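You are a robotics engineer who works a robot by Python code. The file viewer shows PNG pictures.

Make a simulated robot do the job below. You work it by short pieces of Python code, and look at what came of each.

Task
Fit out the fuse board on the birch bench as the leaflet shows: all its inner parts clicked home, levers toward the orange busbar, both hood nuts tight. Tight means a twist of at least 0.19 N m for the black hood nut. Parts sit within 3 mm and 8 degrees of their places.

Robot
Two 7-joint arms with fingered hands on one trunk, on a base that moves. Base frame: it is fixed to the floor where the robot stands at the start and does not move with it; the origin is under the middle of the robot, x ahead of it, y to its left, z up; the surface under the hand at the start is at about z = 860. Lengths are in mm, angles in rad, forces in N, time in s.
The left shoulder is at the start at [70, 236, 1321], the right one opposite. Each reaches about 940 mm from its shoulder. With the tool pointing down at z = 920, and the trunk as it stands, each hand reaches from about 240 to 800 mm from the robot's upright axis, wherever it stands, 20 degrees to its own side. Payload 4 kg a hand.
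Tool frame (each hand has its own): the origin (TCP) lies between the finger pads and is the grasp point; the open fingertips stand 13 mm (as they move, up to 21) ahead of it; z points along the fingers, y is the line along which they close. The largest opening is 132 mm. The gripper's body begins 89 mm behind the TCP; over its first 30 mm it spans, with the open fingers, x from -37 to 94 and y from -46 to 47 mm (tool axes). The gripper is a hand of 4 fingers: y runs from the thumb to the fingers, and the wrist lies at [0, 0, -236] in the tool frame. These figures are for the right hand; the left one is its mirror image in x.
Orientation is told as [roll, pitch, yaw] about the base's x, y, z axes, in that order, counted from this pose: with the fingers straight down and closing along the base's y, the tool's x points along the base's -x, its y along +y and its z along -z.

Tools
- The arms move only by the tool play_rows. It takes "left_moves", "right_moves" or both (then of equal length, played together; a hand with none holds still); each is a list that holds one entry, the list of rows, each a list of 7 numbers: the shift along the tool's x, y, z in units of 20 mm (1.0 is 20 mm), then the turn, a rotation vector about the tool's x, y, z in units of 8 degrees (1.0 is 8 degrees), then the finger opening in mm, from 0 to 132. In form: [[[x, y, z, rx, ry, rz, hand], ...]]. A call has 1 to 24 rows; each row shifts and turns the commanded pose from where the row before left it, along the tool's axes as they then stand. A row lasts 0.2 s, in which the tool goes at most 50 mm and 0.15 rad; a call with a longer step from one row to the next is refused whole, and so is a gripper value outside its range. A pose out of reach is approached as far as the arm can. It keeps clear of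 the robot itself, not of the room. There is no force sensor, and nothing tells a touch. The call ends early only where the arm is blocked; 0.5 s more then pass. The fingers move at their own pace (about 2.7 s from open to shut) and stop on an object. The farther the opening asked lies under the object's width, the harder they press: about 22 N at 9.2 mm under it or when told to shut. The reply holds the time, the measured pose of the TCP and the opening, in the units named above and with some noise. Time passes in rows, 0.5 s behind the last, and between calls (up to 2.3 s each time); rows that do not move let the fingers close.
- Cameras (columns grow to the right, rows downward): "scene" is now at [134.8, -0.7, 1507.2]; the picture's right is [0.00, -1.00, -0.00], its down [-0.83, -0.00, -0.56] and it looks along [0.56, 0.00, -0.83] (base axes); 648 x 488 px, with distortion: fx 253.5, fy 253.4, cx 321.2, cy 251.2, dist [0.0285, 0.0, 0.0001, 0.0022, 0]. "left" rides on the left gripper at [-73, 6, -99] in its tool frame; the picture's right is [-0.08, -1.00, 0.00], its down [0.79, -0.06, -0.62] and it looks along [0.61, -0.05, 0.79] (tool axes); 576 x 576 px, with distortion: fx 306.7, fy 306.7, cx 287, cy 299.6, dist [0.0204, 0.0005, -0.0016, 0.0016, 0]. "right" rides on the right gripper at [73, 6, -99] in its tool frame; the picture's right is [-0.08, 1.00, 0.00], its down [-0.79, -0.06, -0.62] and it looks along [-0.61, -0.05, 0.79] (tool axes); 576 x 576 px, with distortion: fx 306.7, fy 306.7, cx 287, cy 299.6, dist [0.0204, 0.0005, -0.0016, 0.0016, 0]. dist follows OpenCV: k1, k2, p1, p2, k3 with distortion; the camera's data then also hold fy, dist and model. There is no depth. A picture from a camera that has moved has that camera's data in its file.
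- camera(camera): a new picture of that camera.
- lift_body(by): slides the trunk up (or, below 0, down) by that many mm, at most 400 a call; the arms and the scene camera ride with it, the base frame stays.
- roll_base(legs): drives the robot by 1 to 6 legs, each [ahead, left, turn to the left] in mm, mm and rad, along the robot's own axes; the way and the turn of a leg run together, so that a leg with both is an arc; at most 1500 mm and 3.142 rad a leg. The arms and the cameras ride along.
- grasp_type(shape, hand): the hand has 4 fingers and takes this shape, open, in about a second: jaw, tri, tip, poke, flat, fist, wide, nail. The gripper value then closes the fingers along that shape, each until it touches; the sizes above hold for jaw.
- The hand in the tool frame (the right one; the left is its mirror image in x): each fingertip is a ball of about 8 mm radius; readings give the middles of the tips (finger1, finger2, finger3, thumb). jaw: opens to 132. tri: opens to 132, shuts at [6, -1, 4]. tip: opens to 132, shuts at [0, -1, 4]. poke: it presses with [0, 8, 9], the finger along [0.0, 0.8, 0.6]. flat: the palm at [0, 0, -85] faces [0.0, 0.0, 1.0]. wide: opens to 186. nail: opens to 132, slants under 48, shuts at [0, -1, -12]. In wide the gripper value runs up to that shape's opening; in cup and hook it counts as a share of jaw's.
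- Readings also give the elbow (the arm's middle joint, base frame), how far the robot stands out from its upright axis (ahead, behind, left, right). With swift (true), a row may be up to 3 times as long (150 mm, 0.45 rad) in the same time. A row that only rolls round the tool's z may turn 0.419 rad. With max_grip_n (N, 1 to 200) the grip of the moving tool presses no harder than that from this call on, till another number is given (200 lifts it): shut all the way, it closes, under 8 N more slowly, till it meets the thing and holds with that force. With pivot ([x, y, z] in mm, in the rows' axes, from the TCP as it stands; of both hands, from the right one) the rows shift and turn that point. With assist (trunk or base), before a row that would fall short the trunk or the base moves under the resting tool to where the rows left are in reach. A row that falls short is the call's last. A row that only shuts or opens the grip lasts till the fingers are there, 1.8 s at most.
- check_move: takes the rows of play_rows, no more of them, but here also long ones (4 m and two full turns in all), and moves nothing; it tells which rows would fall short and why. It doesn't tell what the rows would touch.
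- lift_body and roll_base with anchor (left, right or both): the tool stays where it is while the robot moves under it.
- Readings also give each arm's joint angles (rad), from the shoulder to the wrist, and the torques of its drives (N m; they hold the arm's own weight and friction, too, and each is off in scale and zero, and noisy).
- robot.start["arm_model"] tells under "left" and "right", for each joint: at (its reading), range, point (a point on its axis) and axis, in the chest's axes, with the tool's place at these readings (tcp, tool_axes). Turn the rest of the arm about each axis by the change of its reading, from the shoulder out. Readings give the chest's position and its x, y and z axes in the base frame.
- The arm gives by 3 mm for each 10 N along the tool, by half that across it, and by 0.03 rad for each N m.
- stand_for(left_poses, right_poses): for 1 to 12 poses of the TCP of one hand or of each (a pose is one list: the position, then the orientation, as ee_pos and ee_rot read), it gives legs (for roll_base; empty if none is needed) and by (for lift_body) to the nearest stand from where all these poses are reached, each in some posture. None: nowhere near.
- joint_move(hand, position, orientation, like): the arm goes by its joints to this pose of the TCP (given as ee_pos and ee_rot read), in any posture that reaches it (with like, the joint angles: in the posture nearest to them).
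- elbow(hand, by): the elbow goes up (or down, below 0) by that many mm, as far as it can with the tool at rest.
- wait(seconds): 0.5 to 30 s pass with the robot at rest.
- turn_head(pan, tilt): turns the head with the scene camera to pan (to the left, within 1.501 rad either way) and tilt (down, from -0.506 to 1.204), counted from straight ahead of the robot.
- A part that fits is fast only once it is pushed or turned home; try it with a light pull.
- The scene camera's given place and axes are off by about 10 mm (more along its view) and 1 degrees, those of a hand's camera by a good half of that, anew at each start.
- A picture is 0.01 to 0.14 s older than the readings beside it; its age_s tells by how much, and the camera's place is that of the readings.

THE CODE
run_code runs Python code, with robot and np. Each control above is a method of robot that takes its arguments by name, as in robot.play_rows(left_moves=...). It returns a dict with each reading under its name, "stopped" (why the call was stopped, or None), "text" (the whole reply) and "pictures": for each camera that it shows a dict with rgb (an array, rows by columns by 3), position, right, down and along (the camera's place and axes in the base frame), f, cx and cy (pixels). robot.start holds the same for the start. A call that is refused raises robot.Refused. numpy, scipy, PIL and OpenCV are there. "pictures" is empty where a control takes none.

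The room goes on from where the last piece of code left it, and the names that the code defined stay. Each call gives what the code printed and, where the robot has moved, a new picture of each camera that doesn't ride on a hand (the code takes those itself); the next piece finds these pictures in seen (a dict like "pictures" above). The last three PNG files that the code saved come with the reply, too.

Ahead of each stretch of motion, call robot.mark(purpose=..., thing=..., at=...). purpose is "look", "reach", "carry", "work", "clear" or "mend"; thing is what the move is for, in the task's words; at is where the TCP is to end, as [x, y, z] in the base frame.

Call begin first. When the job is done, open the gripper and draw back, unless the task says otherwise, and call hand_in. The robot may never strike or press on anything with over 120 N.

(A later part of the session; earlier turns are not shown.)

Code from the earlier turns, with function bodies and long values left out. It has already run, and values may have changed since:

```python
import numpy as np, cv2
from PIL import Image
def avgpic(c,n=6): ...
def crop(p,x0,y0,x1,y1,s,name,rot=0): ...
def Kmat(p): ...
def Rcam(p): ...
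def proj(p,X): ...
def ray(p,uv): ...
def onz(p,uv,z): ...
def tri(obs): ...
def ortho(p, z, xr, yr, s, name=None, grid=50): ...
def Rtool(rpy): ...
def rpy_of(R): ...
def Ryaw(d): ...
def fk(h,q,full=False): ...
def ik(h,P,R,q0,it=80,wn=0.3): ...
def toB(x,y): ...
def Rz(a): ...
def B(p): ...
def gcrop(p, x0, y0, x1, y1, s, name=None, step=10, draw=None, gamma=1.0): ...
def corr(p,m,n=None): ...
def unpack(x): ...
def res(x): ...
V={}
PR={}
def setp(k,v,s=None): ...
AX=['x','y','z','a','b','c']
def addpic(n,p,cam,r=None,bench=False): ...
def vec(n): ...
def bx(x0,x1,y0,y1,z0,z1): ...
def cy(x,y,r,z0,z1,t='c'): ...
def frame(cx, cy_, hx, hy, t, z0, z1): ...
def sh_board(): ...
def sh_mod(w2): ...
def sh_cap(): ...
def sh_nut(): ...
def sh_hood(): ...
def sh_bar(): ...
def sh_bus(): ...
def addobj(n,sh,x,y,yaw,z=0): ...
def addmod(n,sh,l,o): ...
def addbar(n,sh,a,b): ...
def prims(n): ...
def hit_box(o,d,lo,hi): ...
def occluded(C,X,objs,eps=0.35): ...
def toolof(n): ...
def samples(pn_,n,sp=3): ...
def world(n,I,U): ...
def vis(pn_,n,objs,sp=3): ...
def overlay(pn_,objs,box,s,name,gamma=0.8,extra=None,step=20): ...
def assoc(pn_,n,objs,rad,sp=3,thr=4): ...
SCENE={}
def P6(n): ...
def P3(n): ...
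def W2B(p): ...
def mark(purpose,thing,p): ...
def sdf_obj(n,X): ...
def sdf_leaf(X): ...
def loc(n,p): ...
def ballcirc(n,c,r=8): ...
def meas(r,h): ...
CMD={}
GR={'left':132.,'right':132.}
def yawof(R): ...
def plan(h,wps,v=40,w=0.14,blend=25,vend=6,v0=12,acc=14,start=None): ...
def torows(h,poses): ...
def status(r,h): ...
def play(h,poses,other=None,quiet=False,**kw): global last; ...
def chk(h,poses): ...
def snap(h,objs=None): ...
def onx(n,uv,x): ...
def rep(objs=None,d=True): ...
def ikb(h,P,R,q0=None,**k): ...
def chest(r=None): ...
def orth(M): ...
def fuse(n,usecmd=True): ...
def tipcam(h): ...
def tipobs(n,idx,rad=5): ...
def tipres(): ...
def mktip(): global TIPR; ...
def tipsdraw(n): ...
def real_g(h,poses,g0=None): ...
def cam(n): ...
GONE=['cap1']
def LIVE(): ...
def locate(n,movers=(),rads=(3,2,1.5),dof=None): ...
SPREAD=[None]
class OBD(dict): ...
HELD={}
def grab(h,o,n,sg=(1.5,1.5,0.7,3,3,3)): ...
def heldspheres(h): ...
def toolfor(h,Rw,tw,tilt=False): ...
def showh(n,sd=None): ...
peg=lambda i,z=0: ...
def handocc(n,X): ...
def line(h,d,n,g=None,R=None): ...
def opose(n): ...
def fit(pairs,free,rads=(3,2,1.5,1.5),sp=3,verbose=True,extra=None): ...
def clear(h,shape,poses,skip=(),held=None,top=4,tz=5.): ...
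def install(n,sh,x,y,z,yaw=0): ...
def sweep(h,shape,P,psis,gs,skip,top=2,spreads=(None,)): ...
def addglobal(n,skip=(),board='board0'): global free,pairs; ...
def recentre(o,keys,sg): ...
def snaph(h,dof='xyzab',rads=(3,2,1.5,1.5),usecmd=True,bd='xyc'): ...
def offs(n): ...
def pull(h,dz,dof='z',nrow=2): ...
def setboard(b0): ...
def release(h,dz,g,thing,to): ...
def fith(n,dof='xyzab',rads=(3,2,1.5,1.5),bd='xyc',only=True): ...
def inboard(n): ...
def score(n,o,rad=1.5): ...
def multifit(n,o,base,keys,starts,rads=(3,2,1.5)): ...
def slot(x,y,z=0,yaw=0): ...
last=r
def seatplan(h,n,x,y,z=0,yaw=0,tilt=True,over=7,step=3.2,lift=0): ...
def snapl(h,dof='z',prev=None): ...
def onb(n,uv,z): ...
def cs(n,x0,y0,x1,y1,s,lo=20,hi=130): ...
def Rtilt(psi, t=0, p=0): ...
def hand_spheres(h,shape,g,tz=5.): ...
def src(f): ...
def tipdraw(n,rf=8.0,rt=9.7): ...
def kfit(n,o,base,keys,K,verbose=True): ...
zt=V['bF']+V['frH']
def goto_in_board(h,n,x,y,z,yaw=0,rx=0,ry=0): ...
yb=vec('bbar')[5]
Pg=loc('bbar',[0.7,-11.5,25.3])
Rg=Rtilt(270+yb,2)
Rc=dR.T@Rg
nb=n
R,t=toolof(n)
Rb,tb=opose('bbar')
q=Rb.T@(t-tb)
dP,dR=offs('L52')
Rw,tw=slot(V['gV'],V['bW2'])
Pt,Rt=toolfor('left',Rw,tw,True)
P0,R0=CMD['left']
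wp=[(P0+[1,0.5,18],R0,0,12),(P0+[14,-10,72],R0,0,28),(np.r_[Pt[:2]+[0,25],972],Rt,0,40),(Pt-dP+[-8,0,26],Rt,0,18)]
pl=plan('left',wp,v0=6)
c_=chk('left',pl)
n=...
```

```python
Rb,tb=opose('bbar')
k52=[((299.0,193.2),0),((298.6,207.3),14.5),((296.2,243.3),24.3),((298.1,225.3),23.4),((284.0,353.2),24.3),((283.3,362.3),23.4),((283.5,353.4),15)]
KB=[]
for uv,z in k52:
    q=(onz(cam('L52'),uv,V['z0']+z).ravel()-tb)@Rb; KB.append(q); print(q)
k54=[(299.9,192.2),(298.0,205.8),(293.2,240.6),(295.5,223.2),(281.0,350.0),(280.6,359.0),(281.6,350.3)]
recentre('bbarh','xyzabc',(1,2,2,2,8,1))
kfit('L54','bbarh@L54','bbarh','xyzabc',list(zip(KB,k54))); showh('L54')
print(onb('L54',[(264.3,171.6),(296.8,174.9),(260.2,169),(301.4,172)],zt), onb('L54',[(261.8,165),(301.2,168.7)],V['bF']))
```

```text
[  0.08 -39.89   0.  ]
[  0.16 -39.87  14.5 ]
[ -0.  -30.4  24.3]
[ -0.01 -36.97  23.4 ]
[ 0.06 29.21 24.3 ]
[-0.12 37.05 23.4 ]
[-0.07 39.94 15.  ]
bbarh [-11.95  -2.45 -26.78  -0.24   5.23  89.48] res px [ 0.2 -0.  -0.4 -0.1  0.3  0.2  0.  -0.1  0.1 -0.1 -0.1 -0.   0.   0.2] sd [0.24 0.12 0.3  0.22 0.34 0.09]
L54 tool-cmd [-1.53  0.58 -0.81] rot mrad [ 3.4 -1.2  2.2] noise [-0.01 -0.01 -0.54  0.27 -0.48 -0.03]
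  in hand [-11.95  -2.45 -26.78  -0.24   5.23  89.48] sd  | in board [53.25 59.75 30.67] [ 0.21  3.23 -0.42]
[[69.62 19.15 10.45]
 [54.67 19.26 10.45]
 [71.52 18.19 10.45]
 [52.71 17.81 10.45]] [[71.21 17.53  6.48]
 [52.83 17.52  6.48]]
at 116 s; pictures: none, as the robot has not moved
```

```python
P1,R1=goto_in_board('left','L54',62.15,59.7,6.3)
pl=plan('left',[(P1+[0,0,11],R1,0,10),(P1,R1,0,6)],v0=6,vend=3,blend=4)
dP,dR=offs('L54')
print(len(pl),clear('left','jaw',[(p+dP,r,7) for p,r,g in pl],held=heldspheres('left'),top=4))
play('left',pl)
n=snap('left',LIVE()); fuse(n); SCENE[n].append(f'bbarh@{n}'); fith(n,dof='')
Image.fromarray(np.hstack([cs('L54',268,175,328,257,12,20,255),cs(n,268,175,328,257,12,0,200)])).save('a.png')
Image.fromarray(np.hstack([cs('L54',258,320,305,370,14,60,255),cs(n,258,320,305,370,14,30,255)])).save('b.png')
```

```text
shift [  7.47   0.11 -17.8 ] turn deg [-0.2  -3.23  0.43]
4 [('board', (2.2, 'held')), ('mat', (12.6, 'held')), ('gbarI', (39.3, 'outtip')), ('leaflet', (43.5, 'out1'))]
left t=117.5 stop=None cmd=[712.59 159.25 910.75] yaw=-89.2 meas-cmd=[-0.86  1.83 -0.05] rot(mrad)=[-0.  3.  1.] grip=6.3 tips=[[-22.6, 8.8, 4.7], [0.5, 9.8, 4.4], [23.6, 10.0, 4.6], [0.3, -11.9, 2.2]]
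   q=[1.604, -0.028, -2.054, 0.948, -1.138, 0.225, 2.616] tau=[22.72, 0.86, 7.43, -2.25, 0.2, -0.19, 0.12] trunk=[-800.0, 140.0]
L55 tool-cmd [-0.84  0.97 -0.77] rot mrad [ 1.2  2.5 -0.8] noise [-0.01  0.07 -0.58  0.71 -0.99 -0.12]
  in hand [-11.95  -2.45 -26.78  -0.24   5.23  89.48] sd [0 0 0 0 0 0] | in board [62.49 60.89 12.79] [-0.12  0.21  0.04]
  board [649.21 111.1    0.     0.     0.     0.19]
at 118 s; pictures: scene, a.png, b.png
```

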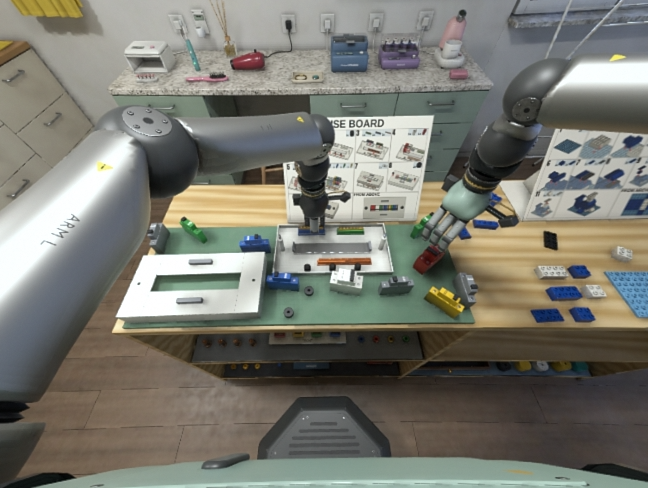

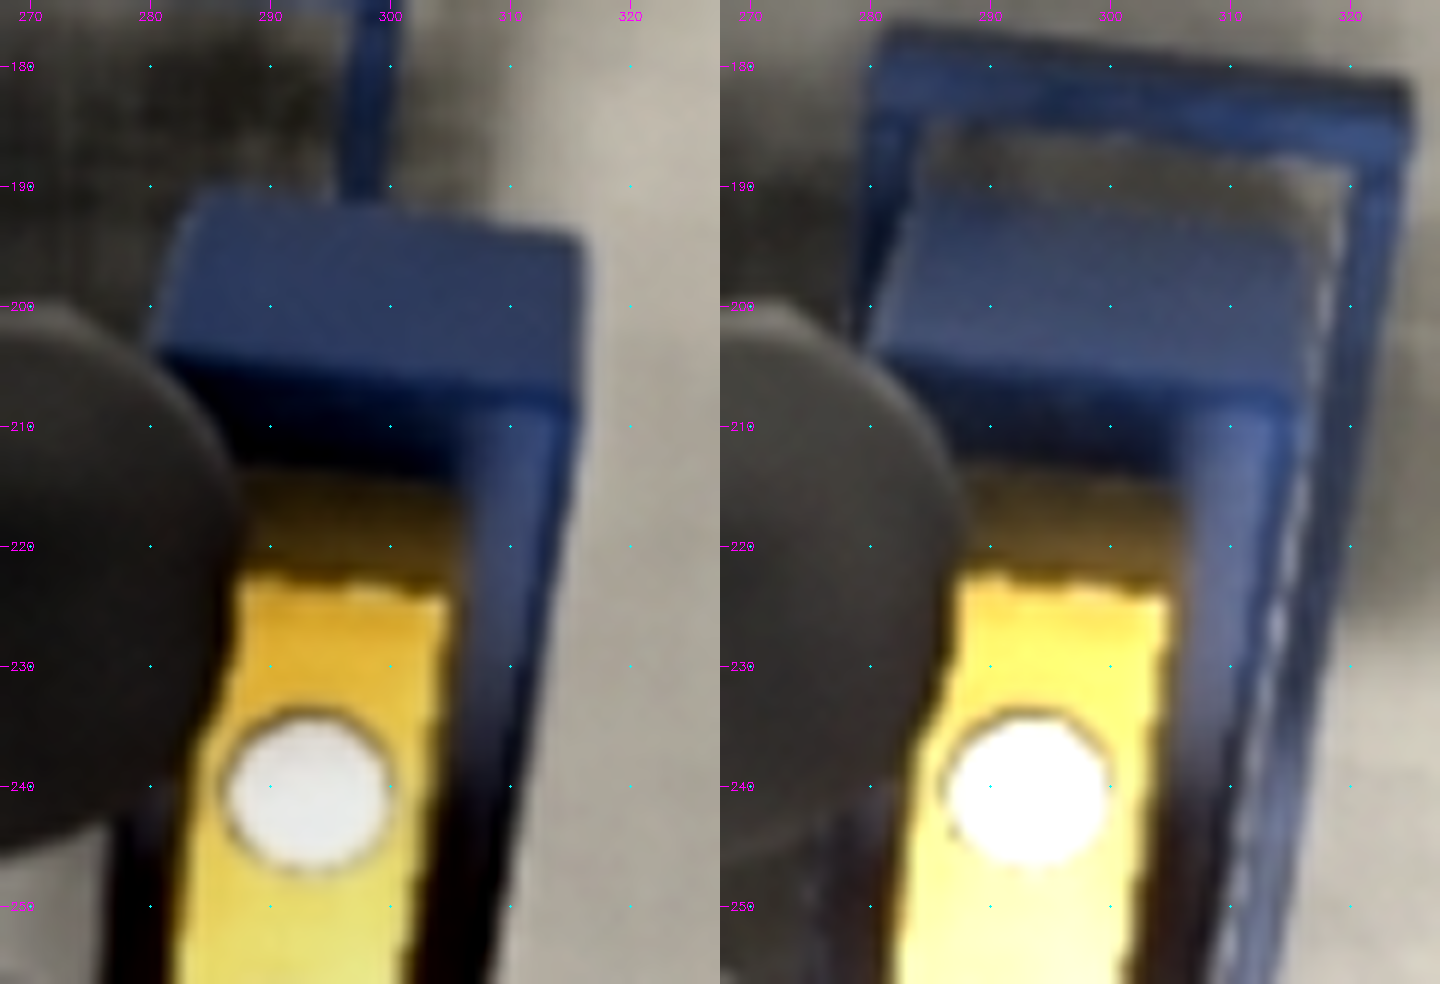

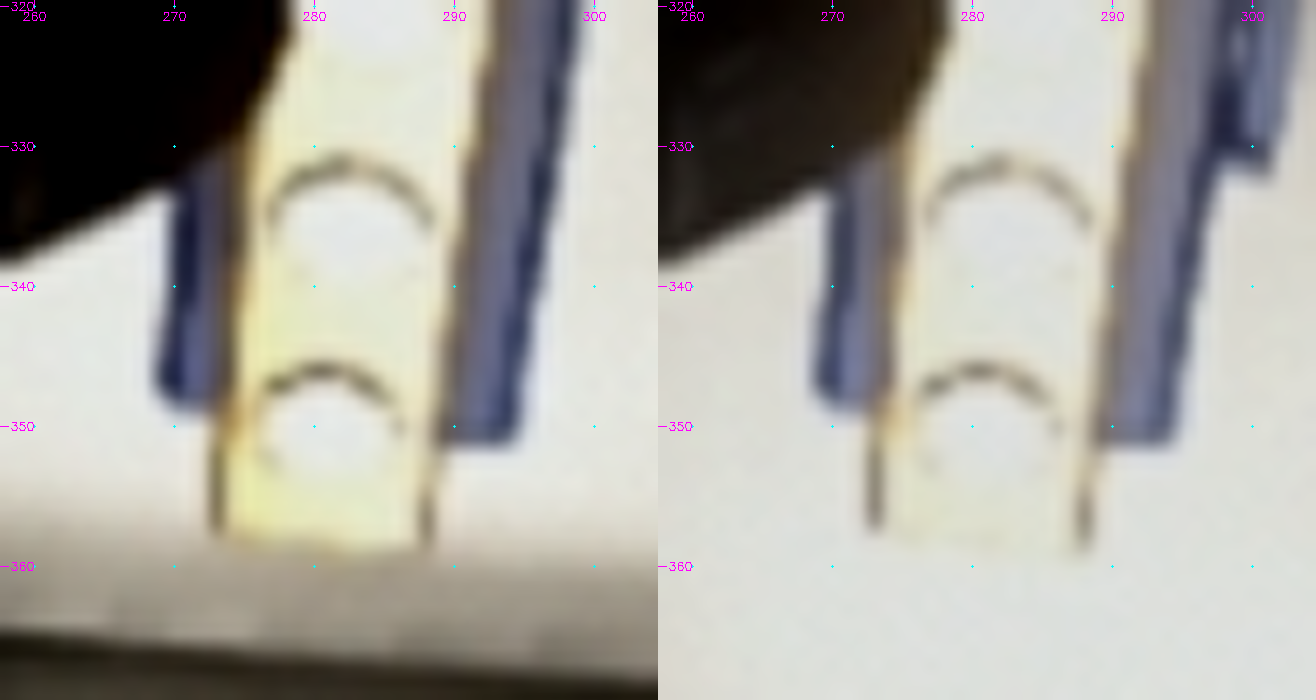

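```python
fr=onb('L55',[(284.2,184.2),(320.3,188.7),(301.4,332.2)],zt); print(fr)
Ro,to=opose('bbarh@L55'); Rb,tb=opose('board')
ft=[(Rb.T@(Ro@np.array(p)+to-tb)).round(2) for p in [(0.08,-39.89,0),(0,39.9,0)]]; print(ft)
cx=fr[:2,0].mean(); dy=(fr[:2,1].mean()+0.6)-ft[0][1]; dx=cx-ft[0][0]; print('need',dx,dy)
P0,R0=CMD['left']; d=Rb@np.array([0.85*dx,0.85*dy,0])
play('left',[(P0+d+[0,0,-.7],R0,0),(P0+d+[0,0,-1.6],R0,0)])
n=snap('left',LIVE()); fuse(n); SCENE[n].append(f'bbarh@{n}'); fith(n,dof='')
Image.fromarray(cs(n,268,175,328,227,16,0,170)).save('a.png')
Image.fromarray(cs(n,258,320,305,370,14,30,255)).save('b.png')
```

```text
[[ 69.53  19.37  10.45]
 [ 54.51  19.47  10.45]
 [ 52.49 102.32  10.45]]
[array([62.6 , 21.  , 12.87]), array([ 62.46, 100.79,  12.71])]
need -0.581576686014067 -0.9804265640655601
left t=118.2 stop=None cmd=[712.1  158.42 909.15] yaw=-89.2 meas-cmd=[-1.91  3.22  0.65] rot(mrad)=[-0.  3.  1.] grip=6.3 tips=[[-22.6, 8.8, 4.7], [0.5, 9.8, 4.4], [23.6, 10.0, 4.6], [0.3, -11.9, 2.2]]
   q=[1.611, -0.037, -2.084, 0.953, -1.114, 0.244, 2.635] tau=[22.44, 1.08, 7.43, -2.52, 0.12, -0.18, 0.14] trunk=[-800.0, 140.0]
L56 tool-cmd [-1.36  0.93 -0.41] rot mrad [1.2 3.3 0.3] noise [ 0.02 -0.05 -0.69  0.77 -0.63 -0.12]
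  in hand [-11.95  -2.45 -26.78  -0.24   5.23  89.48] sd [0 0 0 0 0 0] | in board [61.77 59.36 11.55] [-0.12  0.25 -0.03]
  board [649.02 111.62   0.     0.     0.     0.33]
at 118 s; pictures: scene, a.png, b.png
```

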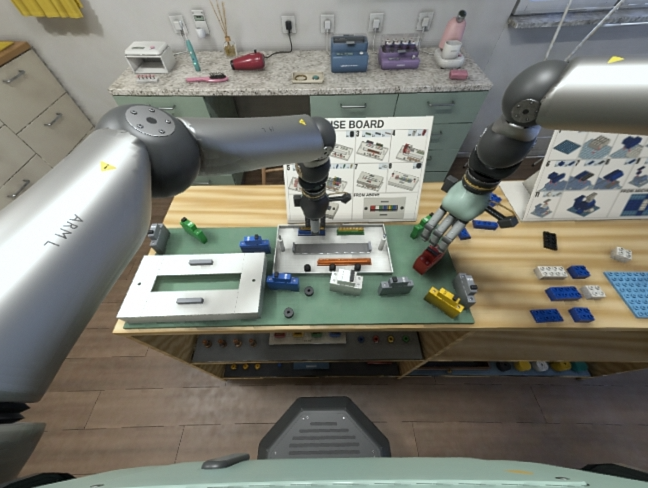

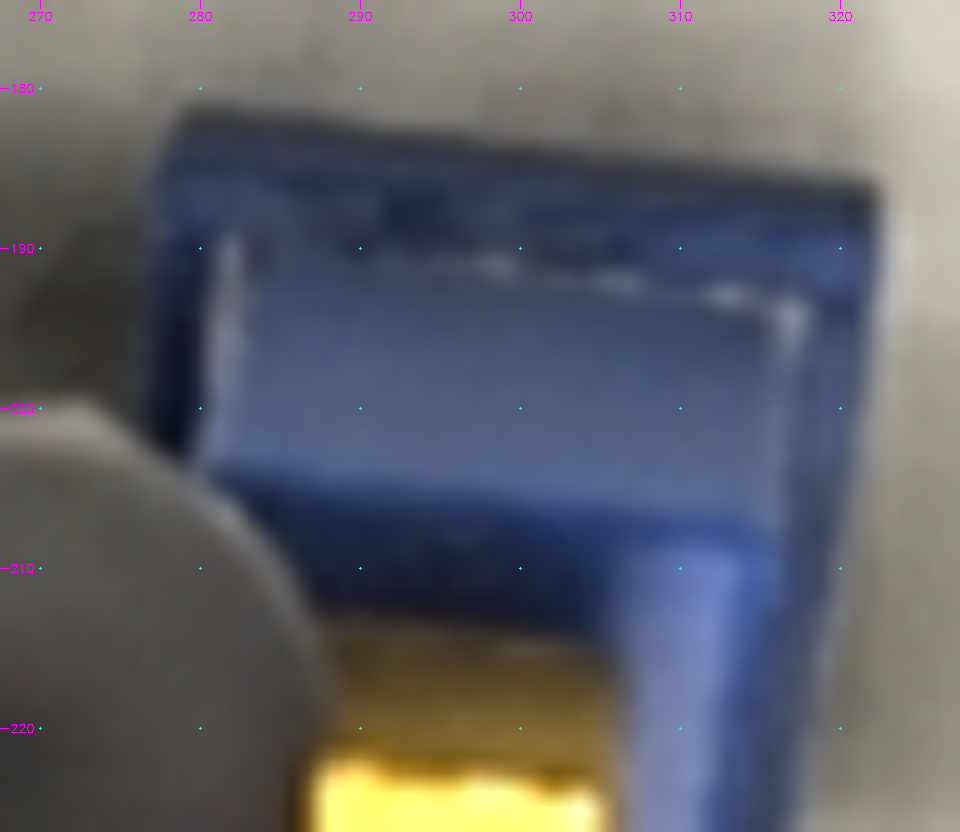

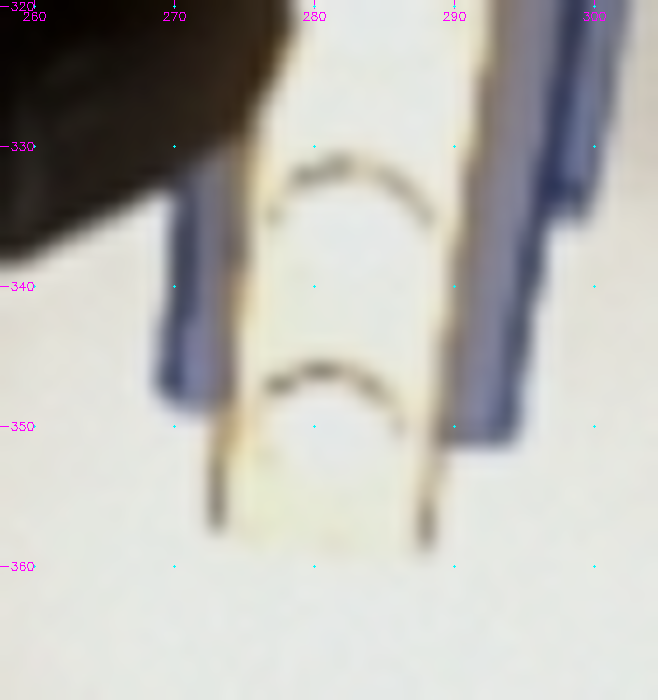

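```python
P0,R0=CMD['left']; d=np.array([0.15,0.35,0])
play('left',[(P0+d+[0,0,-.6],R0,0),(P0+d+[0,0,-1.9],R0,0),(P0+d+[0,0,-3.4],R0,0)])
n=snap('left',LIVE()); fuse(n,False); SCENE[n].append(f'bbarh@{n}'); fith(n,dof='')
Image.fromarray(cs(n,268,175,328,227,16,0,170)).save('a.png')
Image.fromarray(cs(n,258,320,305,370,14,30,255)).save('b.png')
```

```text
left t=119.2 stop=None cmd=[712.25 158.77 905.75] yaw=-89.2 meas-cmd=[-1.76  1.29  2.15] rot(mrad)=[-2.  3.  2.] grip=6.8 tips=[[-23.5, 9.1, 3.9], [0.5, 9.8, 4.4], [23.6, 10.0, 4.6], [0.3, -11.9, 2.2]]
   q=[1.606, -0.035, -2.084, 0.951, -1.11, 0.243, 2.634] tau=[20.48, 0.23, 7.09, -1.9, 0.43, -0.06, 0.12] trunk=[-800.0, 140.0]
L57 tool-cmd [-1.67  1.1   1.36] rot mrad [-0.6  1.5  0.3] noise [ 0.04 -0.01 -0.72  1.51 -2.08 -0.15]
  in hand [-11.95  -2.45 -26.78  -0.24   5.23  89.48] sd [0 0 0 0 0 0] | in board [61.93 59.84  9.9 ] [-0.22  0.16  0.04]
  board [648.66 111.69   0.     0.     0.     0.25]
at 119 s; pictures: scene, a.png, b.png
```

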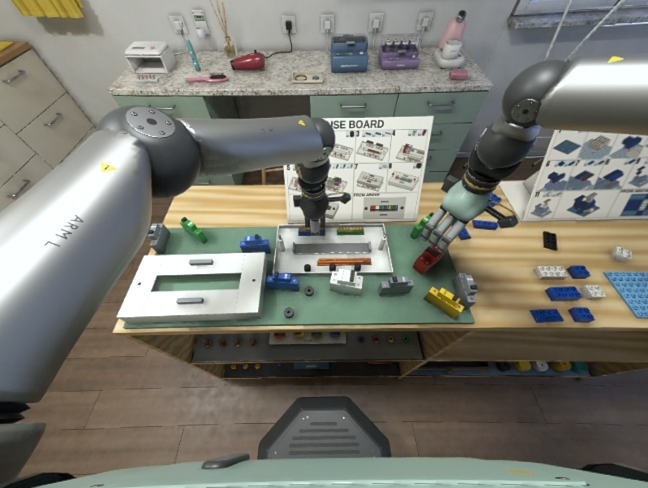

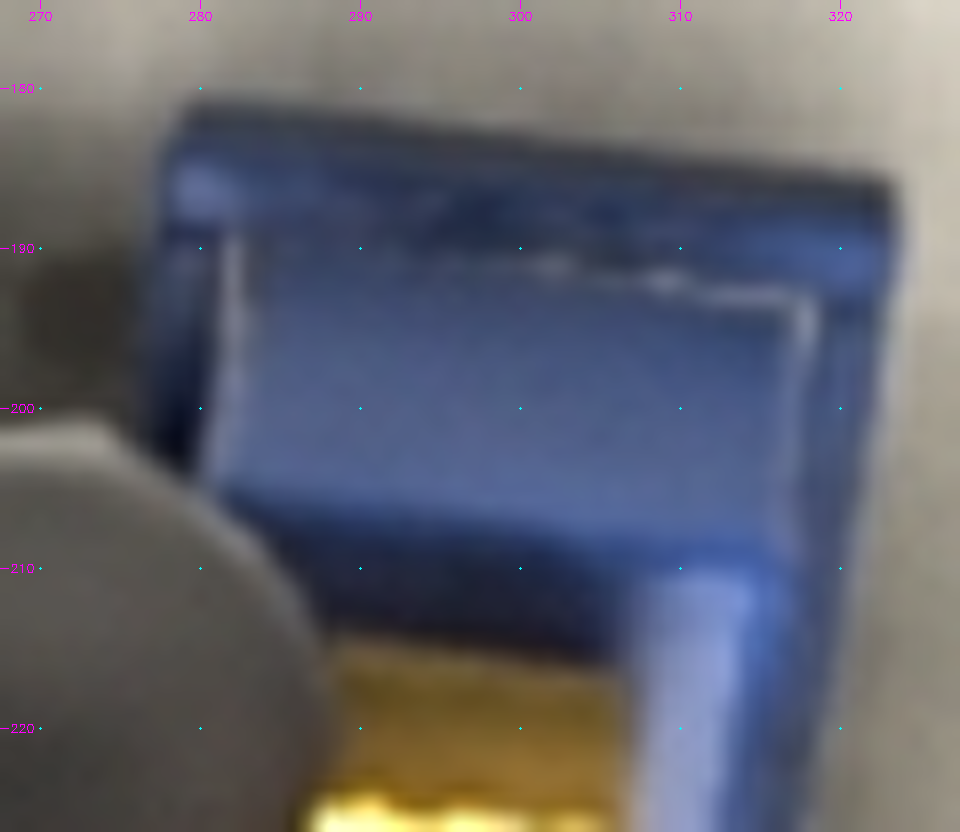

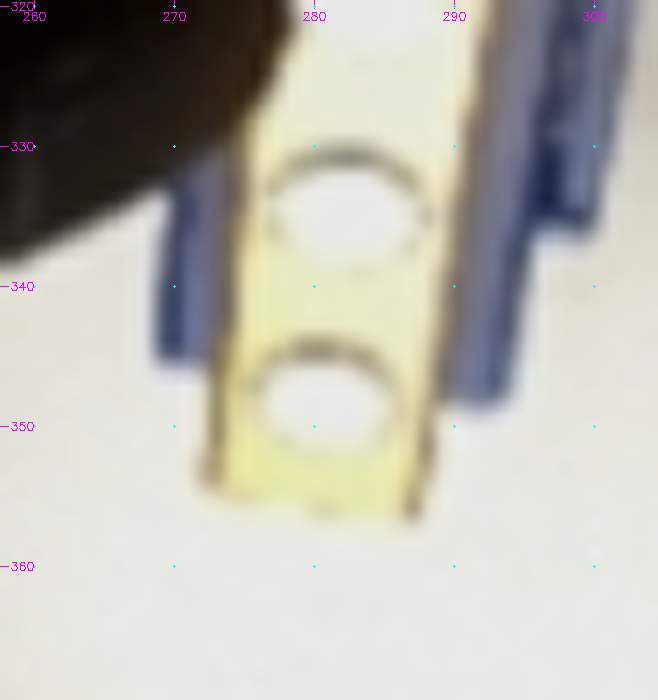

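```python
P0,R0=CMD['left']
play('left',[(P0+[0,0.6,0.6],R0,0),(P0+[0,0.8,0.4],R0,0),(P0+[0,0.8,-0.4],R0,0)])
n=snap('left',LIVE()); fuse(n,False); SCENE[n].append(f'bbarh@{n}'); fith(n,dof='')
Image.fromarray(cs(n,268,175,328,250,13,0,200)).save('a.png')
Image.fromarray(cs(n,258,320,305,370,14,30,255)).save('b.png')
```

```text
left t=120.0 stop=None cmd=[712.25 159.57 905.35] yaw=-89.2 meas-cmd=[-2.01  0.93  2.35] rot(mrad)=[-3.  2.  1.] grip=6.9 tips=[[-23.5, 9.1, 3.9], [0.5, 9.8, 4.4], [23.6, 10.0, 4.6], [0.3, -11.9, 2.2]]
   q=[1.606, -0.031, -2.082, 0.955, -1.108, 0.239, 2.635] tau=[19.97, 0.73, 6.43, -1.8, -0.1, -0.1, 0.06] trunk=[-800.0, 140.0]
L58 tool-cmd [-2.18  0.54  1.35] rot mrad [-1.9  1.5 -0.1] noise [ 0.04  0.03 -0.82  1.33 -1.57 -0.16]
  in hand [-11.95  -2.45 -26.78  -0.24   5.23  89.48] sd [0 0 0 0 0 0] | in board [61.77 60.39  9.48] [-0.29  0.15  0.04]
  board [648.31 111.37   0.     0.     0.     0.23]
at 120 s; pictures: scene, a.png, b.png
```

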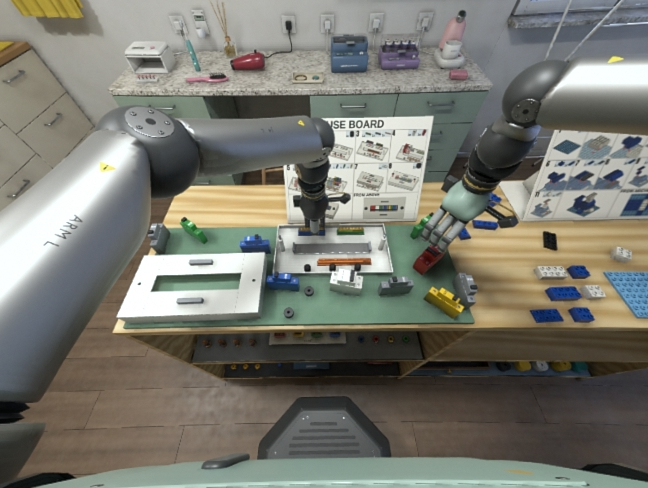

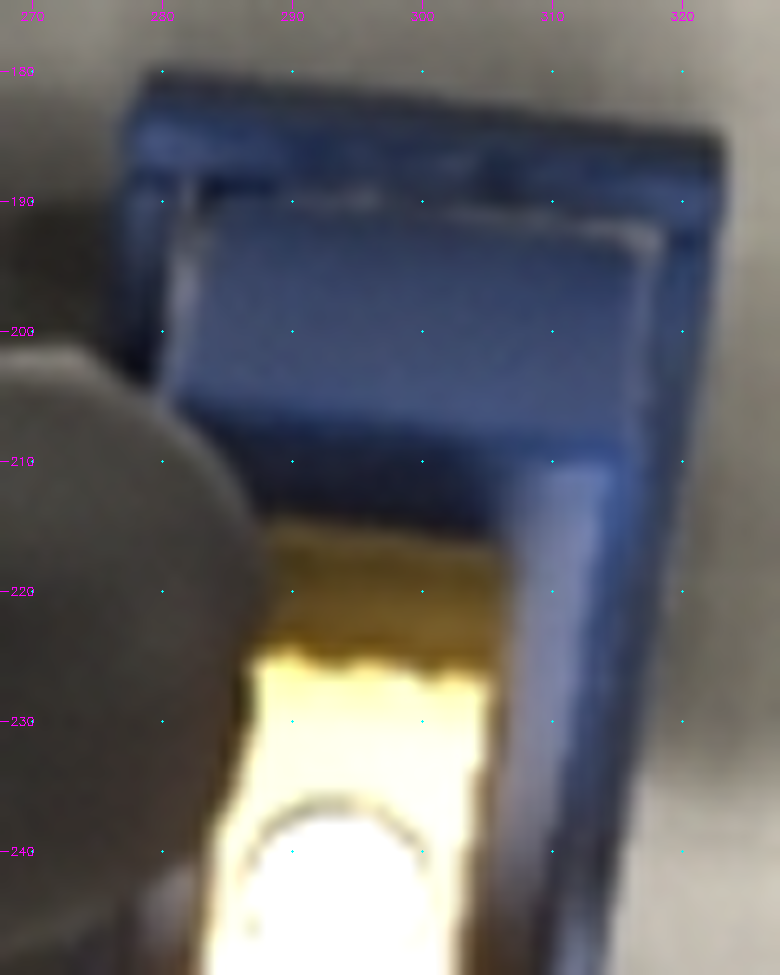

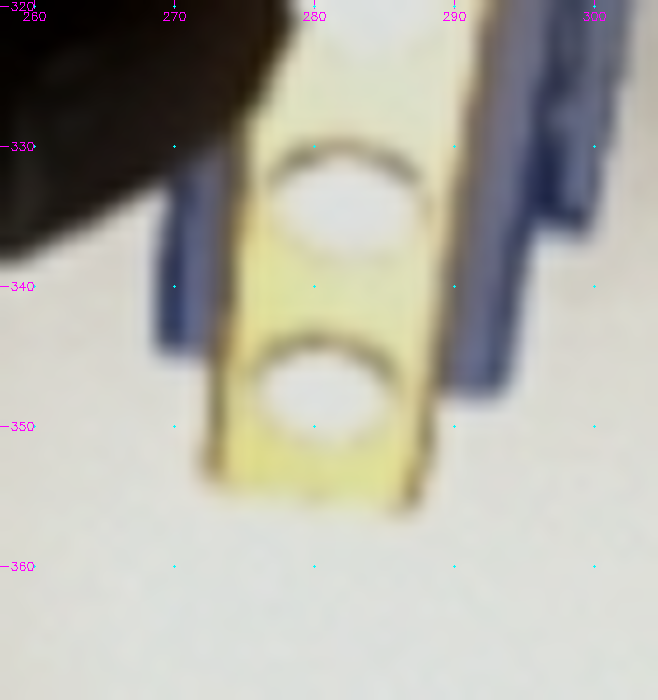

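```python
P0,R0=CMD['left']
play('left',[(P0+[0,0.3,1.2],R0,0),(P0+[0,0.4,2.0],R0,0),(P0+[0,0.4,2.0],R0,0),(P0+[0,0.1,0.8],R0,0),(P0+[0,-0.2,0],R0,0)])
n=snap('left',LIVE()); fuse(n,False); SCENE[n].append(f'bbarh@{n}'); fith(n,dof='')
Image.fromarray(cs(n,268,175,328,250,13,0,200)).save('a.png')
Image.fromarray(cs(n,258,320,305,370,14,30,255)).save('b.png')
```

```text
left t=121.2 stop=None cmd=[712.25 159.37 905.35] yaw=-89.2 meas-cmd=[-2.3   1.04  0.35] rot(mrad)=[-0.  3.  2.] grip=5.9 tips=[[-22.8, 9.1, 4.6], [-0.3, 9.1, 4.9], [22.9, 8.6, 4.8], [0.3, -11.9, 2.2]]
   q=[1.602, -0.037, -2.086, 0.946, -1.112, 0.241, 2.63] tau=[22.07, 0.06, 6.72, -2.67, 0.09, -0.05, 0.13] trunk=[-800.0, 140.0]
L59 tool-cmd [-1.67  0.71 -0.28] rot mrad [1.2 2.4 0.7] noise [-0.01  0.   -0.37  0.27 -1.4   0.24]
  in hand [-11.95  -2.45 -26.78  -0.24   5.23  89.48] sd [0 0 0 0 0 0] | in board [62.2  60.41  7.88] [-0.11  0.21  0.03]
  board [648.42 111.33   0.     0.     0.     0.29]
at 121 s; pictures: scene, a.png, b.png
```

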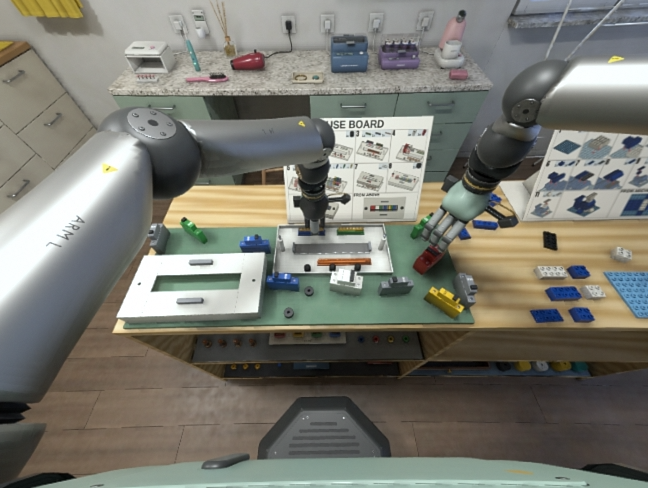

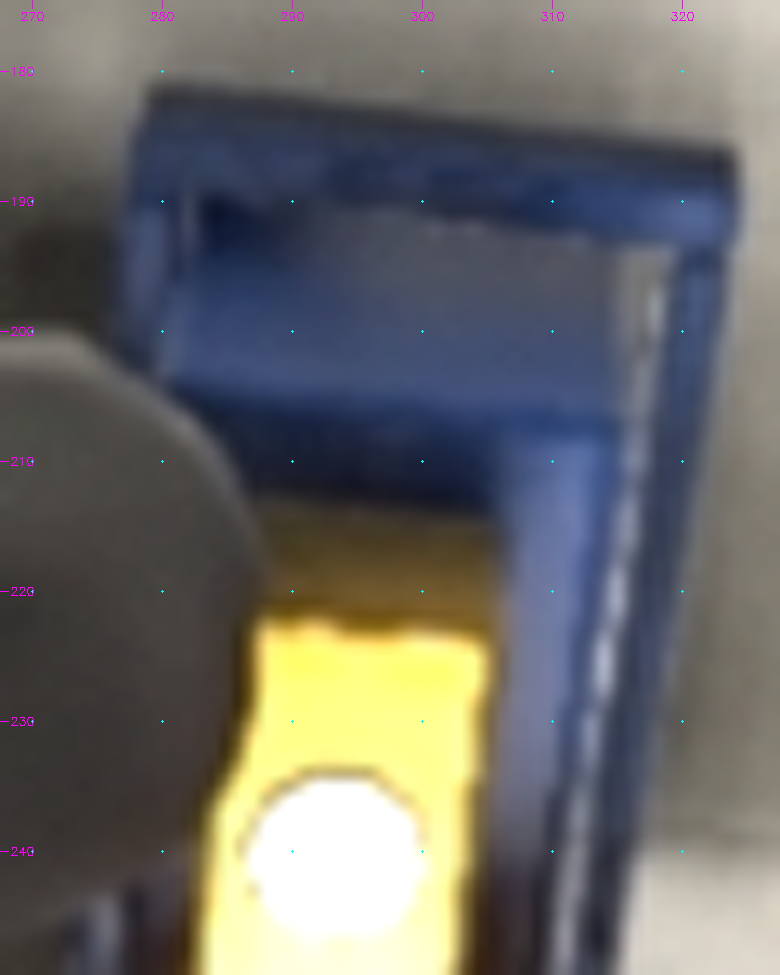

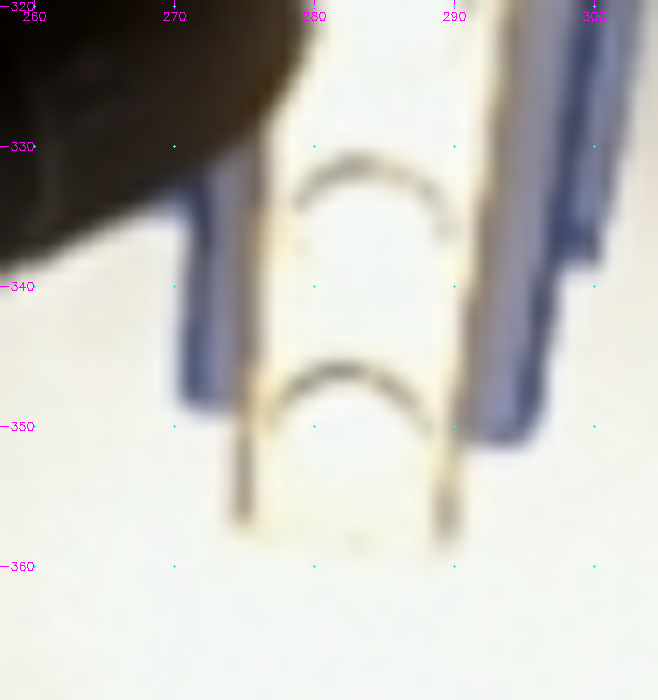

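```python
P0,R0=CMD['left']; mark('work','blue bar',P0+[0,0,-2])
play('left',[(P0+[0,-.2,-2],R0,0),(P0+[0,-.3,-5],R0,0),(P0+[0,-.3,-8],R0,0),(P0+[0,-.3,-11],R0,0),(P0+[0,-.3,-13.5],R0,0)],max_grip_n=14)
def loadsnap(h):
    n=snap(h,LIVE()); fuse(n,False); SCENE[n].append(f'{HELD[h]}@{n}')
    for a,s in zip(AX,(1.5,1.5,1.5,2.5,2.5,2.5)): PR[f'{n}.{a}']=(0,s)
    fith(n,dof='',bd=''); return n
n1=loadsnap('left'); dz=offs(n1)[0][2]
P0,R0=CMD['left']; up=dz+3.8
play('left',[(P0+[0,0,up*k],R0,0) for k in (0.36,0.72,1)])
n2=loadsnap('left')
Image.fromarray(np.hstack([cs(n,268,175,328,250,11,0,200) for n in (n1,n2)])).save('a.png')
Image.fromarray(np.hstack([cs(n,258,320,305,370,14,30,255) for n in (n1,n2)])).save('b.png')
```

```text
left t=122.3 stop=None cmd=[712.25 159.07 891.85] yaw=-89.2 meas-cmd=[-0.85  0.76 11.35] rot(mrad)=[-0. -5.  3.] grip=7.0 tips=[[-22.6, 9.2, 4.6], [-0.3, 9.1, 4.9], [23.1, 9.0, 3.7], [0.0, -11.8, 2.9]]
   q=[1.567, -0.037, -2.035, 0.908, -1.14, 0.195, 2.59] tau=[10.64, -1.2, 3.12, 0.01, 0.68, 0.38, 0.07] trunk=[-800.0, 140.0]
L60 tool-cmd [-1.64  0.71 10.76] rot mrad [ 0.4 -5.   3.2] noise [-0.02 -0.21 -0.07 -0.63 -1.14  1.1 ]
  in hand [-11.95  -2.45 -26.78  -0.24   5.23  89.48] sd [0 0 0 0 0 0] | in board [62.4  60.09  5.41] [-0.17 -0.22  0.17]
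  board [648.42 111.33   0.     0.     0.     0.29]
left t=123.1 stop=None cmd=[712.25 159.07 906.4 ] yaw=-89.2 meas-cmd=[-2.12  0.45 -1.9 ] rot(mrad)=[3. 6. 2.] grip=6.4 tips=[[-22.8, 9.2, 4.8], [-0.3, 9.1, 4.9], [22.3, 8.6, 5.1], [-0.4, -12.3, 2.7]]
   q=[1.574, -0.031, -2.028, 0.918, -1.152, 0.197, 2.59] tau=[24.74, 0.11, 8.14, -3.09, 0.38, -0.35, 0.06] trunk=[-800.0, 140.0]
L61 tool-cmd [-1.56  0.54 -2.5 ] rot mrad [2.9 3.7 1.2] noise [ 0.   -0.15 -0.7   0.05 -2.57 -0.27]
  in hand [-11.95  -2.45 -26.78  -0.24   5.23  89.48] sd [0 0 0 0 0 0] | in board [62.27 59.99  6.74] [-0.02  0.28  0.05]
  board [648.42 111.33   0.     0.     0.     0.29]
at 123 s; pictures: scene, a.png, b.png
```

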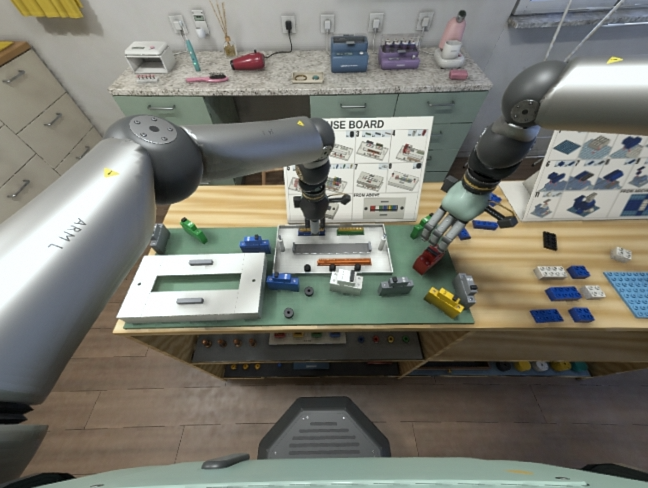

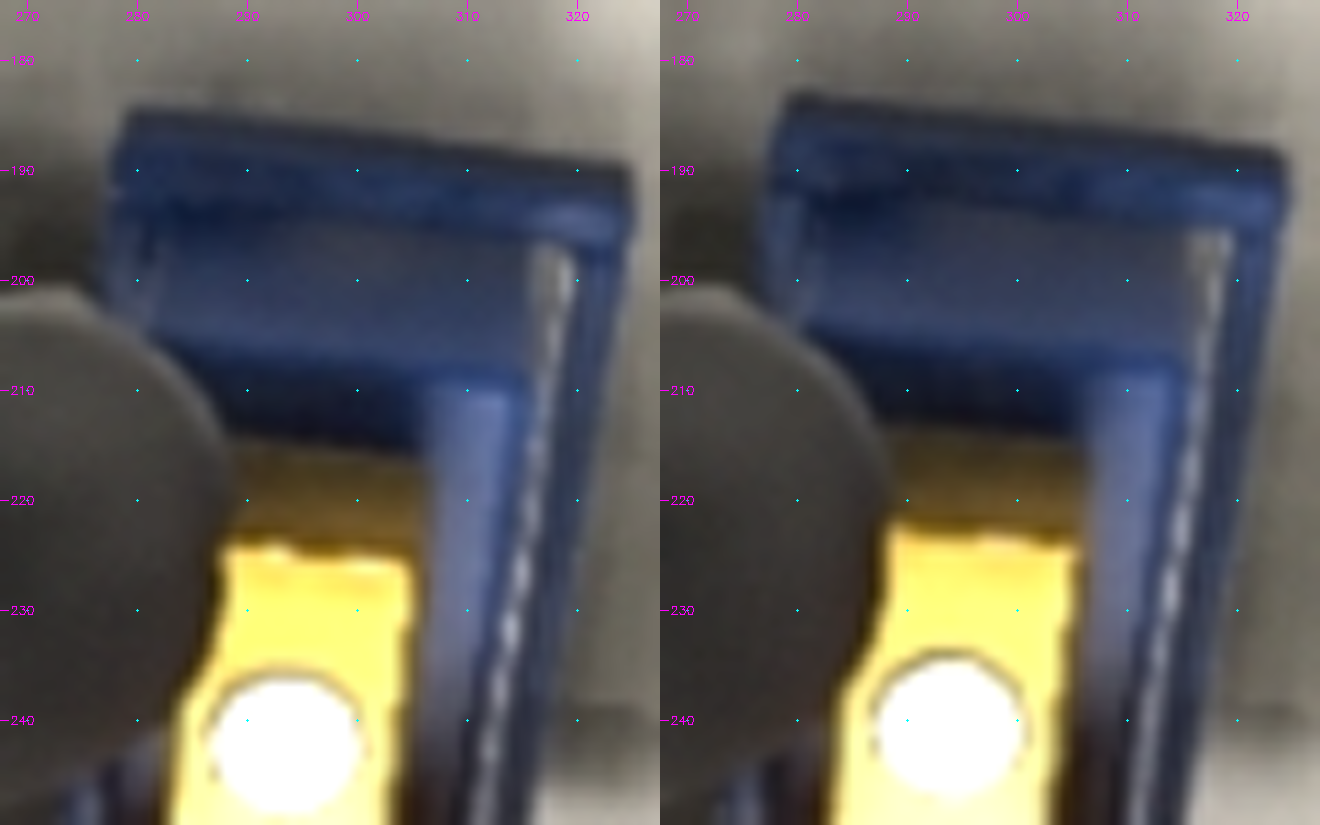

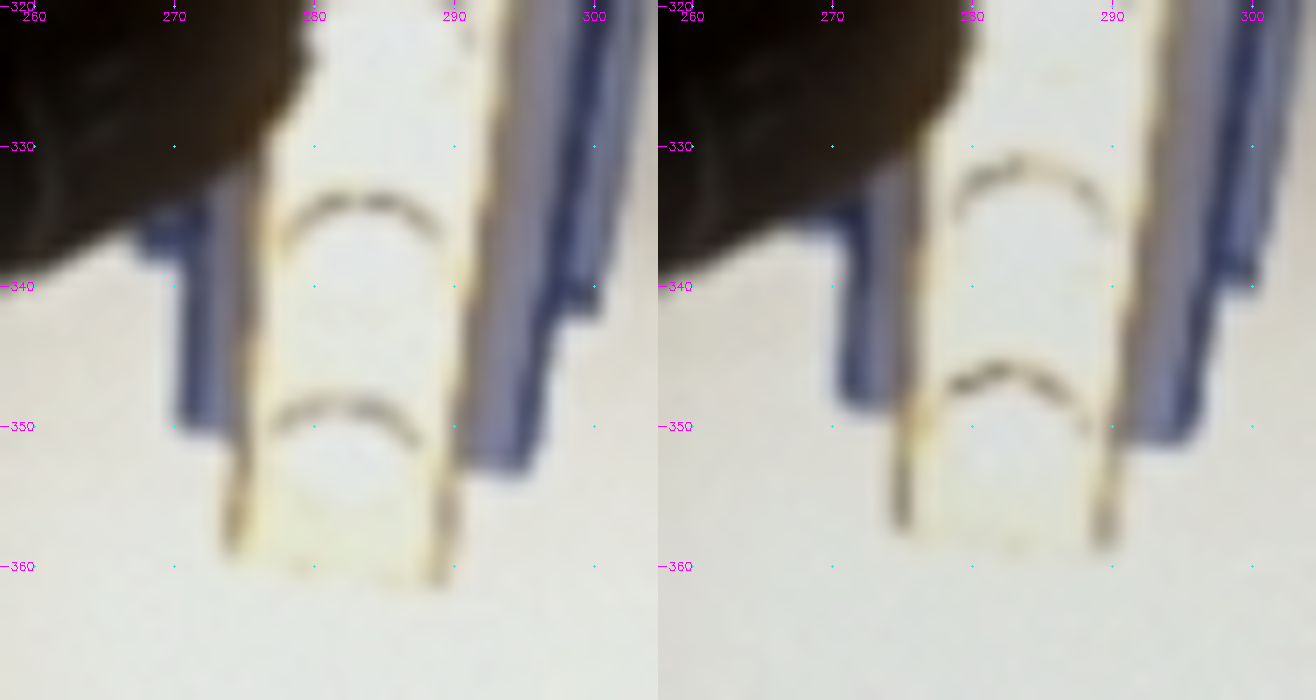

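```python
install('bbarI','bar',V['gV'],V['bW2'],V['bF']); HELD.pop('left')
G0=list(GONE)
seq=[('main','right',0),('rcd','right',0),('grnL','left',180),('gr3','left',180),('blu2','left',0),('gr1','right',0),('yel','right',0),('grnR','right',0),('blu1','right',0),('gr2','right',0)]
for o,h,fl in seq:
    P=loc(o,[0,0,63]); 
    for f in (fl,180-fl):
        psi=90+vec(o)[5]+f; res=[]
        for s_,gs in ((102,(56,)),(90,(40,)),(77,(40,))):
            SPREAD[0]=s_; res.append(clear(h,'tip',[(P+[0,0,dz],Ryaw(psi),g) for g in gs for dz in (0,10,25)],skip=(o,),top=1))
        SPREAD[0]=None
        print(o,h,'flip',f,'psi',round(psi%360),res)
    GONE.append(o)
GONE[:]=G0
```

```text
main right flip 0 psi 39 [[('gr1', (14.0, 'outtip'))], [('gr1', (12.8, 'outtip'))], [('gr1', (19.3, 'outtip'))]]
main right flip 180 psi 219 [[('grnR', (39.9, 'outtip'))], [('grnR', (40.6, 'outtip'))], [('grnR', (42.1, 'outtip'))]]
rcd right flip 0 psi 168 [[('gr1', (2.6, 'outtip'))], [('gr1', (7.9, 'outtip'))], [('gr1', (11.2, 'outtip'))]]
rcd right flip 180 psi 348 [[('blu1', (24.7, 'outtip'))], [('blu1', (27.6, 'outtip'))], [('board', (31.4, 'outtip'))]]
grnL left flip 180 psi 145 [[('hood', (29.2, 'outtip'))], [('hood', (25.0, 'outtip'))], [('hood', (27.3, 'outtip'))]]
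grnL left flip 0 psi 325 [[('gr3', (29.5, 'outtip'))], [('gr3', (17.2, 'outtip'))], [('gr3', (10.3, 'outtip'))]]
gr3 left flip 180 psi 275 [[('hood', (27.8, 'thumbtip'))], [('hood', (34.9, 'thumbtip'))], [('hood', (34.9, 'thumbtip'))]]
gr3 left flip 0 psi 95 [[('hood', (25.8, 'outtip'))], [('hood', (16.0, 'outtip'))], [('hood', (10.1, 'outtip'))]]
blu2 left flip 0 psi 184 [[('board', (15.2, 'mid1'))], [('board', (9.6, 'outtip'))], [('board', (3.8, 'outtip'))]]
blu2 left flip 180 psi 4 [[('board', (18.7, 'thumb1'))], [('hood', (16.2, 'outtip'))], [('hood', (10.4, 'outtip'))]]
gr1 right flip 0 psi 5 [[('yel', (35.6, 'thumbtip'))], [('yel', (41.5, 'thumb0'))], [('yel', (41.5, 'thumb0'))]]
gr1 right flip 180 psi 185 [[('yel', (2.8, 'outtip'))], [('yel', (0.5, 'outtip'))], [('yel', (2.2, 'outtip'))]]
yel right flip 0 psi 138 [[('gr2', (22.3, 'midtip'))], [('gr2', (24.9, 'mid0'))], [('gr2', (19.8, 'outtip'))]]
yel right flip 180 psi 318 [[('gr2', (20.9, 'thumbtip'))], [('gr2', (23.5, 'thumbtip'))], [('gr2', (23.5, 'thumbtip'))]]
grnR right flip 0 psi 212 [[('mat', (50.0, 'midtip'))], [('mat', (50.0, 'midtip'))], [('leaflet', (49.2, 'outtip'))]]
grnR right flip 180 psi 32 [[('board', (36.3, 'outtip'))], [('board', (44.9, 'outtip'))], [('board', (46.9, 'outtip'))]]
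blu1 right flip 0 psi 355 [[('hood', (18.0, 'midtip'))], [('hood', (16.0, 'outtip'))], [('hood', (10.1, 'outtip'))]]
blu1 right flip 180 psi 175 [[('hood', (16.3, 'thumbtip'))], [('hood', (22.4, 'thumbtip'))], [('hood', (22.4, 'thumbtip'))]]
gr2 right flip 0 psi 88 [[('mat', (50.0, 'midtip'))], [('mat', (50.0, 'midtip'))], [('mat', (50.0, 'midtip'))]]
gr2 right flip 180 psi 268 [[('mat', (50.0, 'midtip'))], [('mat', (50.0, 'midtip'))], [('mat', (50.0, 'midtip'))]]
at 123 s; pictures: none, as the robot has not moved
```

```python
P0,R0=CMD['left']; c=P0+[0,0,-2.4]
Rt,Pt=toolof('L61'); print(clear('left','jaw',[(Pt+[0,0,dz],Rt,14) for dz in (0,5,10,20,40)],top=3))
mark('clear','blue bar',c+[-8,15,70])
play('left',[(c,R0,0),(c,R0,14)],quiet=True,max_grip_n=10); status(last,'left')
pl=plan('left',[(c+[-1,0,20],R0,14,14),(c+[-8,15,70],Rtilt(266,2),14,25)],v0=6,vend=20)
play('left',pl,quiet=True)
n=snap('left',LIVE()); fuse(n); recentre('board','xyc',(2,2,1)); locate(n,['board'],dof=lambda o:[o+'.x',o+'.y',o+'.c'])
overlay(n,LIVE(),(100,50,500,450),3,'a.png',step=0)
last=robot.grasp_type(shape='tip',hand='right'); GR['right']=132; status(last,'right')
Pg=loc('main',[0,0,63]); Rg=Ryaw(90+vec('main')[5])
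pr=plan('right',[(Pg+[0,0,32],Rg,58,8)],v0=5,vend=4)
Pw=np.r_[loc('grnL',[0,0,0])[:2],1010]
pl=plan('left',[(np.array([695,330,1010]),Ryaw(210),56),(Pw,Ryaw(145),56)],w=0.145,v0=20)
print(len(pr),len(pl),clear('left','jaw',real_g('left',pl)),clear('right','tip',real_g('right',pr))); print(chk('left',pl)); print(chk('right',pr))
```

```text
[('bbarI', (2.3, 'thumbtip')), ('board', (3.8, 'outtip')), ('mat', (19.2, 'thumbtip'))]
left t=124.8 stop=None cmd=[712.25 159.07 904.  ] yaw=-89.2 meas-cmd=[-1.95  0.93  0.4 ] rot(mrad)=[ 1.  4. -0.] grip=13.4 tips=[[-23.1, 13.8, 4.7], [0.1, 12.7, 5.0], [23.3, 13.5, 4.5], [0.2, -16.5, 3.2]]
   q=[1.573, -0.03, -2.026, 0.92, -1.15, 0.195, 2.588] tau=[22.67, -0.02, 7.35, -2.45, 0.17, -0.03, 0.12] trunk=[-800.0, 140.0]
L62 tool [703.23 175.21 973.8 ] tool-cmd [-1.01  1.14 -0.21] rot mrad [0.2 1.7 1. ] noise [ 0.62  0.33  0.    0.22  1.67 -1.18]
   board [649.22 111.53   0.     0.     0.     0.29] sd [0.1  0.11 0.03]
right t=126.9 stop=None cmd=[ 601.17 -156.48 1010.  ] yaw=39.0 meas-cmd=[-1.49 -1.45  0.6 ] rot(mrad)=[ 4. -0.  5.] grip=130.8 tips=[[22.3, 99.8, -10.1], [0.2, 73.0, 4.7], [-23.8, 98.8, -10.0], [0.2, -74.1, 4.9]]
   q=[1.951, 0.819, -2.114, 1.752, -1.265, 0.202, 0.218] tau=[15.19, -3.17, 5.43, -1.85, -0.05, -0.11, -0.08] trunk=[-800.0, 140.0]
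6 16 [('board', (36.3, 'thumbtip')), ('blu2', (42.2, 'thumbtip')), ('grnL', (50.4, 'thumbtip')), ('bbarI', (64.7, 'outtip'))] [('main', (24.8, 'midtip')), ('gr1', (35.8, 'outtip')), ('yel', (62.8, 'outtip')), ('grnR', (70.1, 'thumbtip'))]
every row is in reach
left fingertips at the last pose, as now bent (base frame): [[807.0, 299.0, 1005.0], [820.0, 280.0, 1005.0], [834.0, 261.0, 1005.0], [845.0, 298.0, 1007.0]]
every row is in reach
right fingertips at the last pose, as now bent (base frame): [[467.0, -248.0, 976.0], [498.0, -265.0, 961.0], [509.0, -232.0, 976.0], [551.0, -402.0, 962.0]]
at 127 s; pictures: scene, a.png
```

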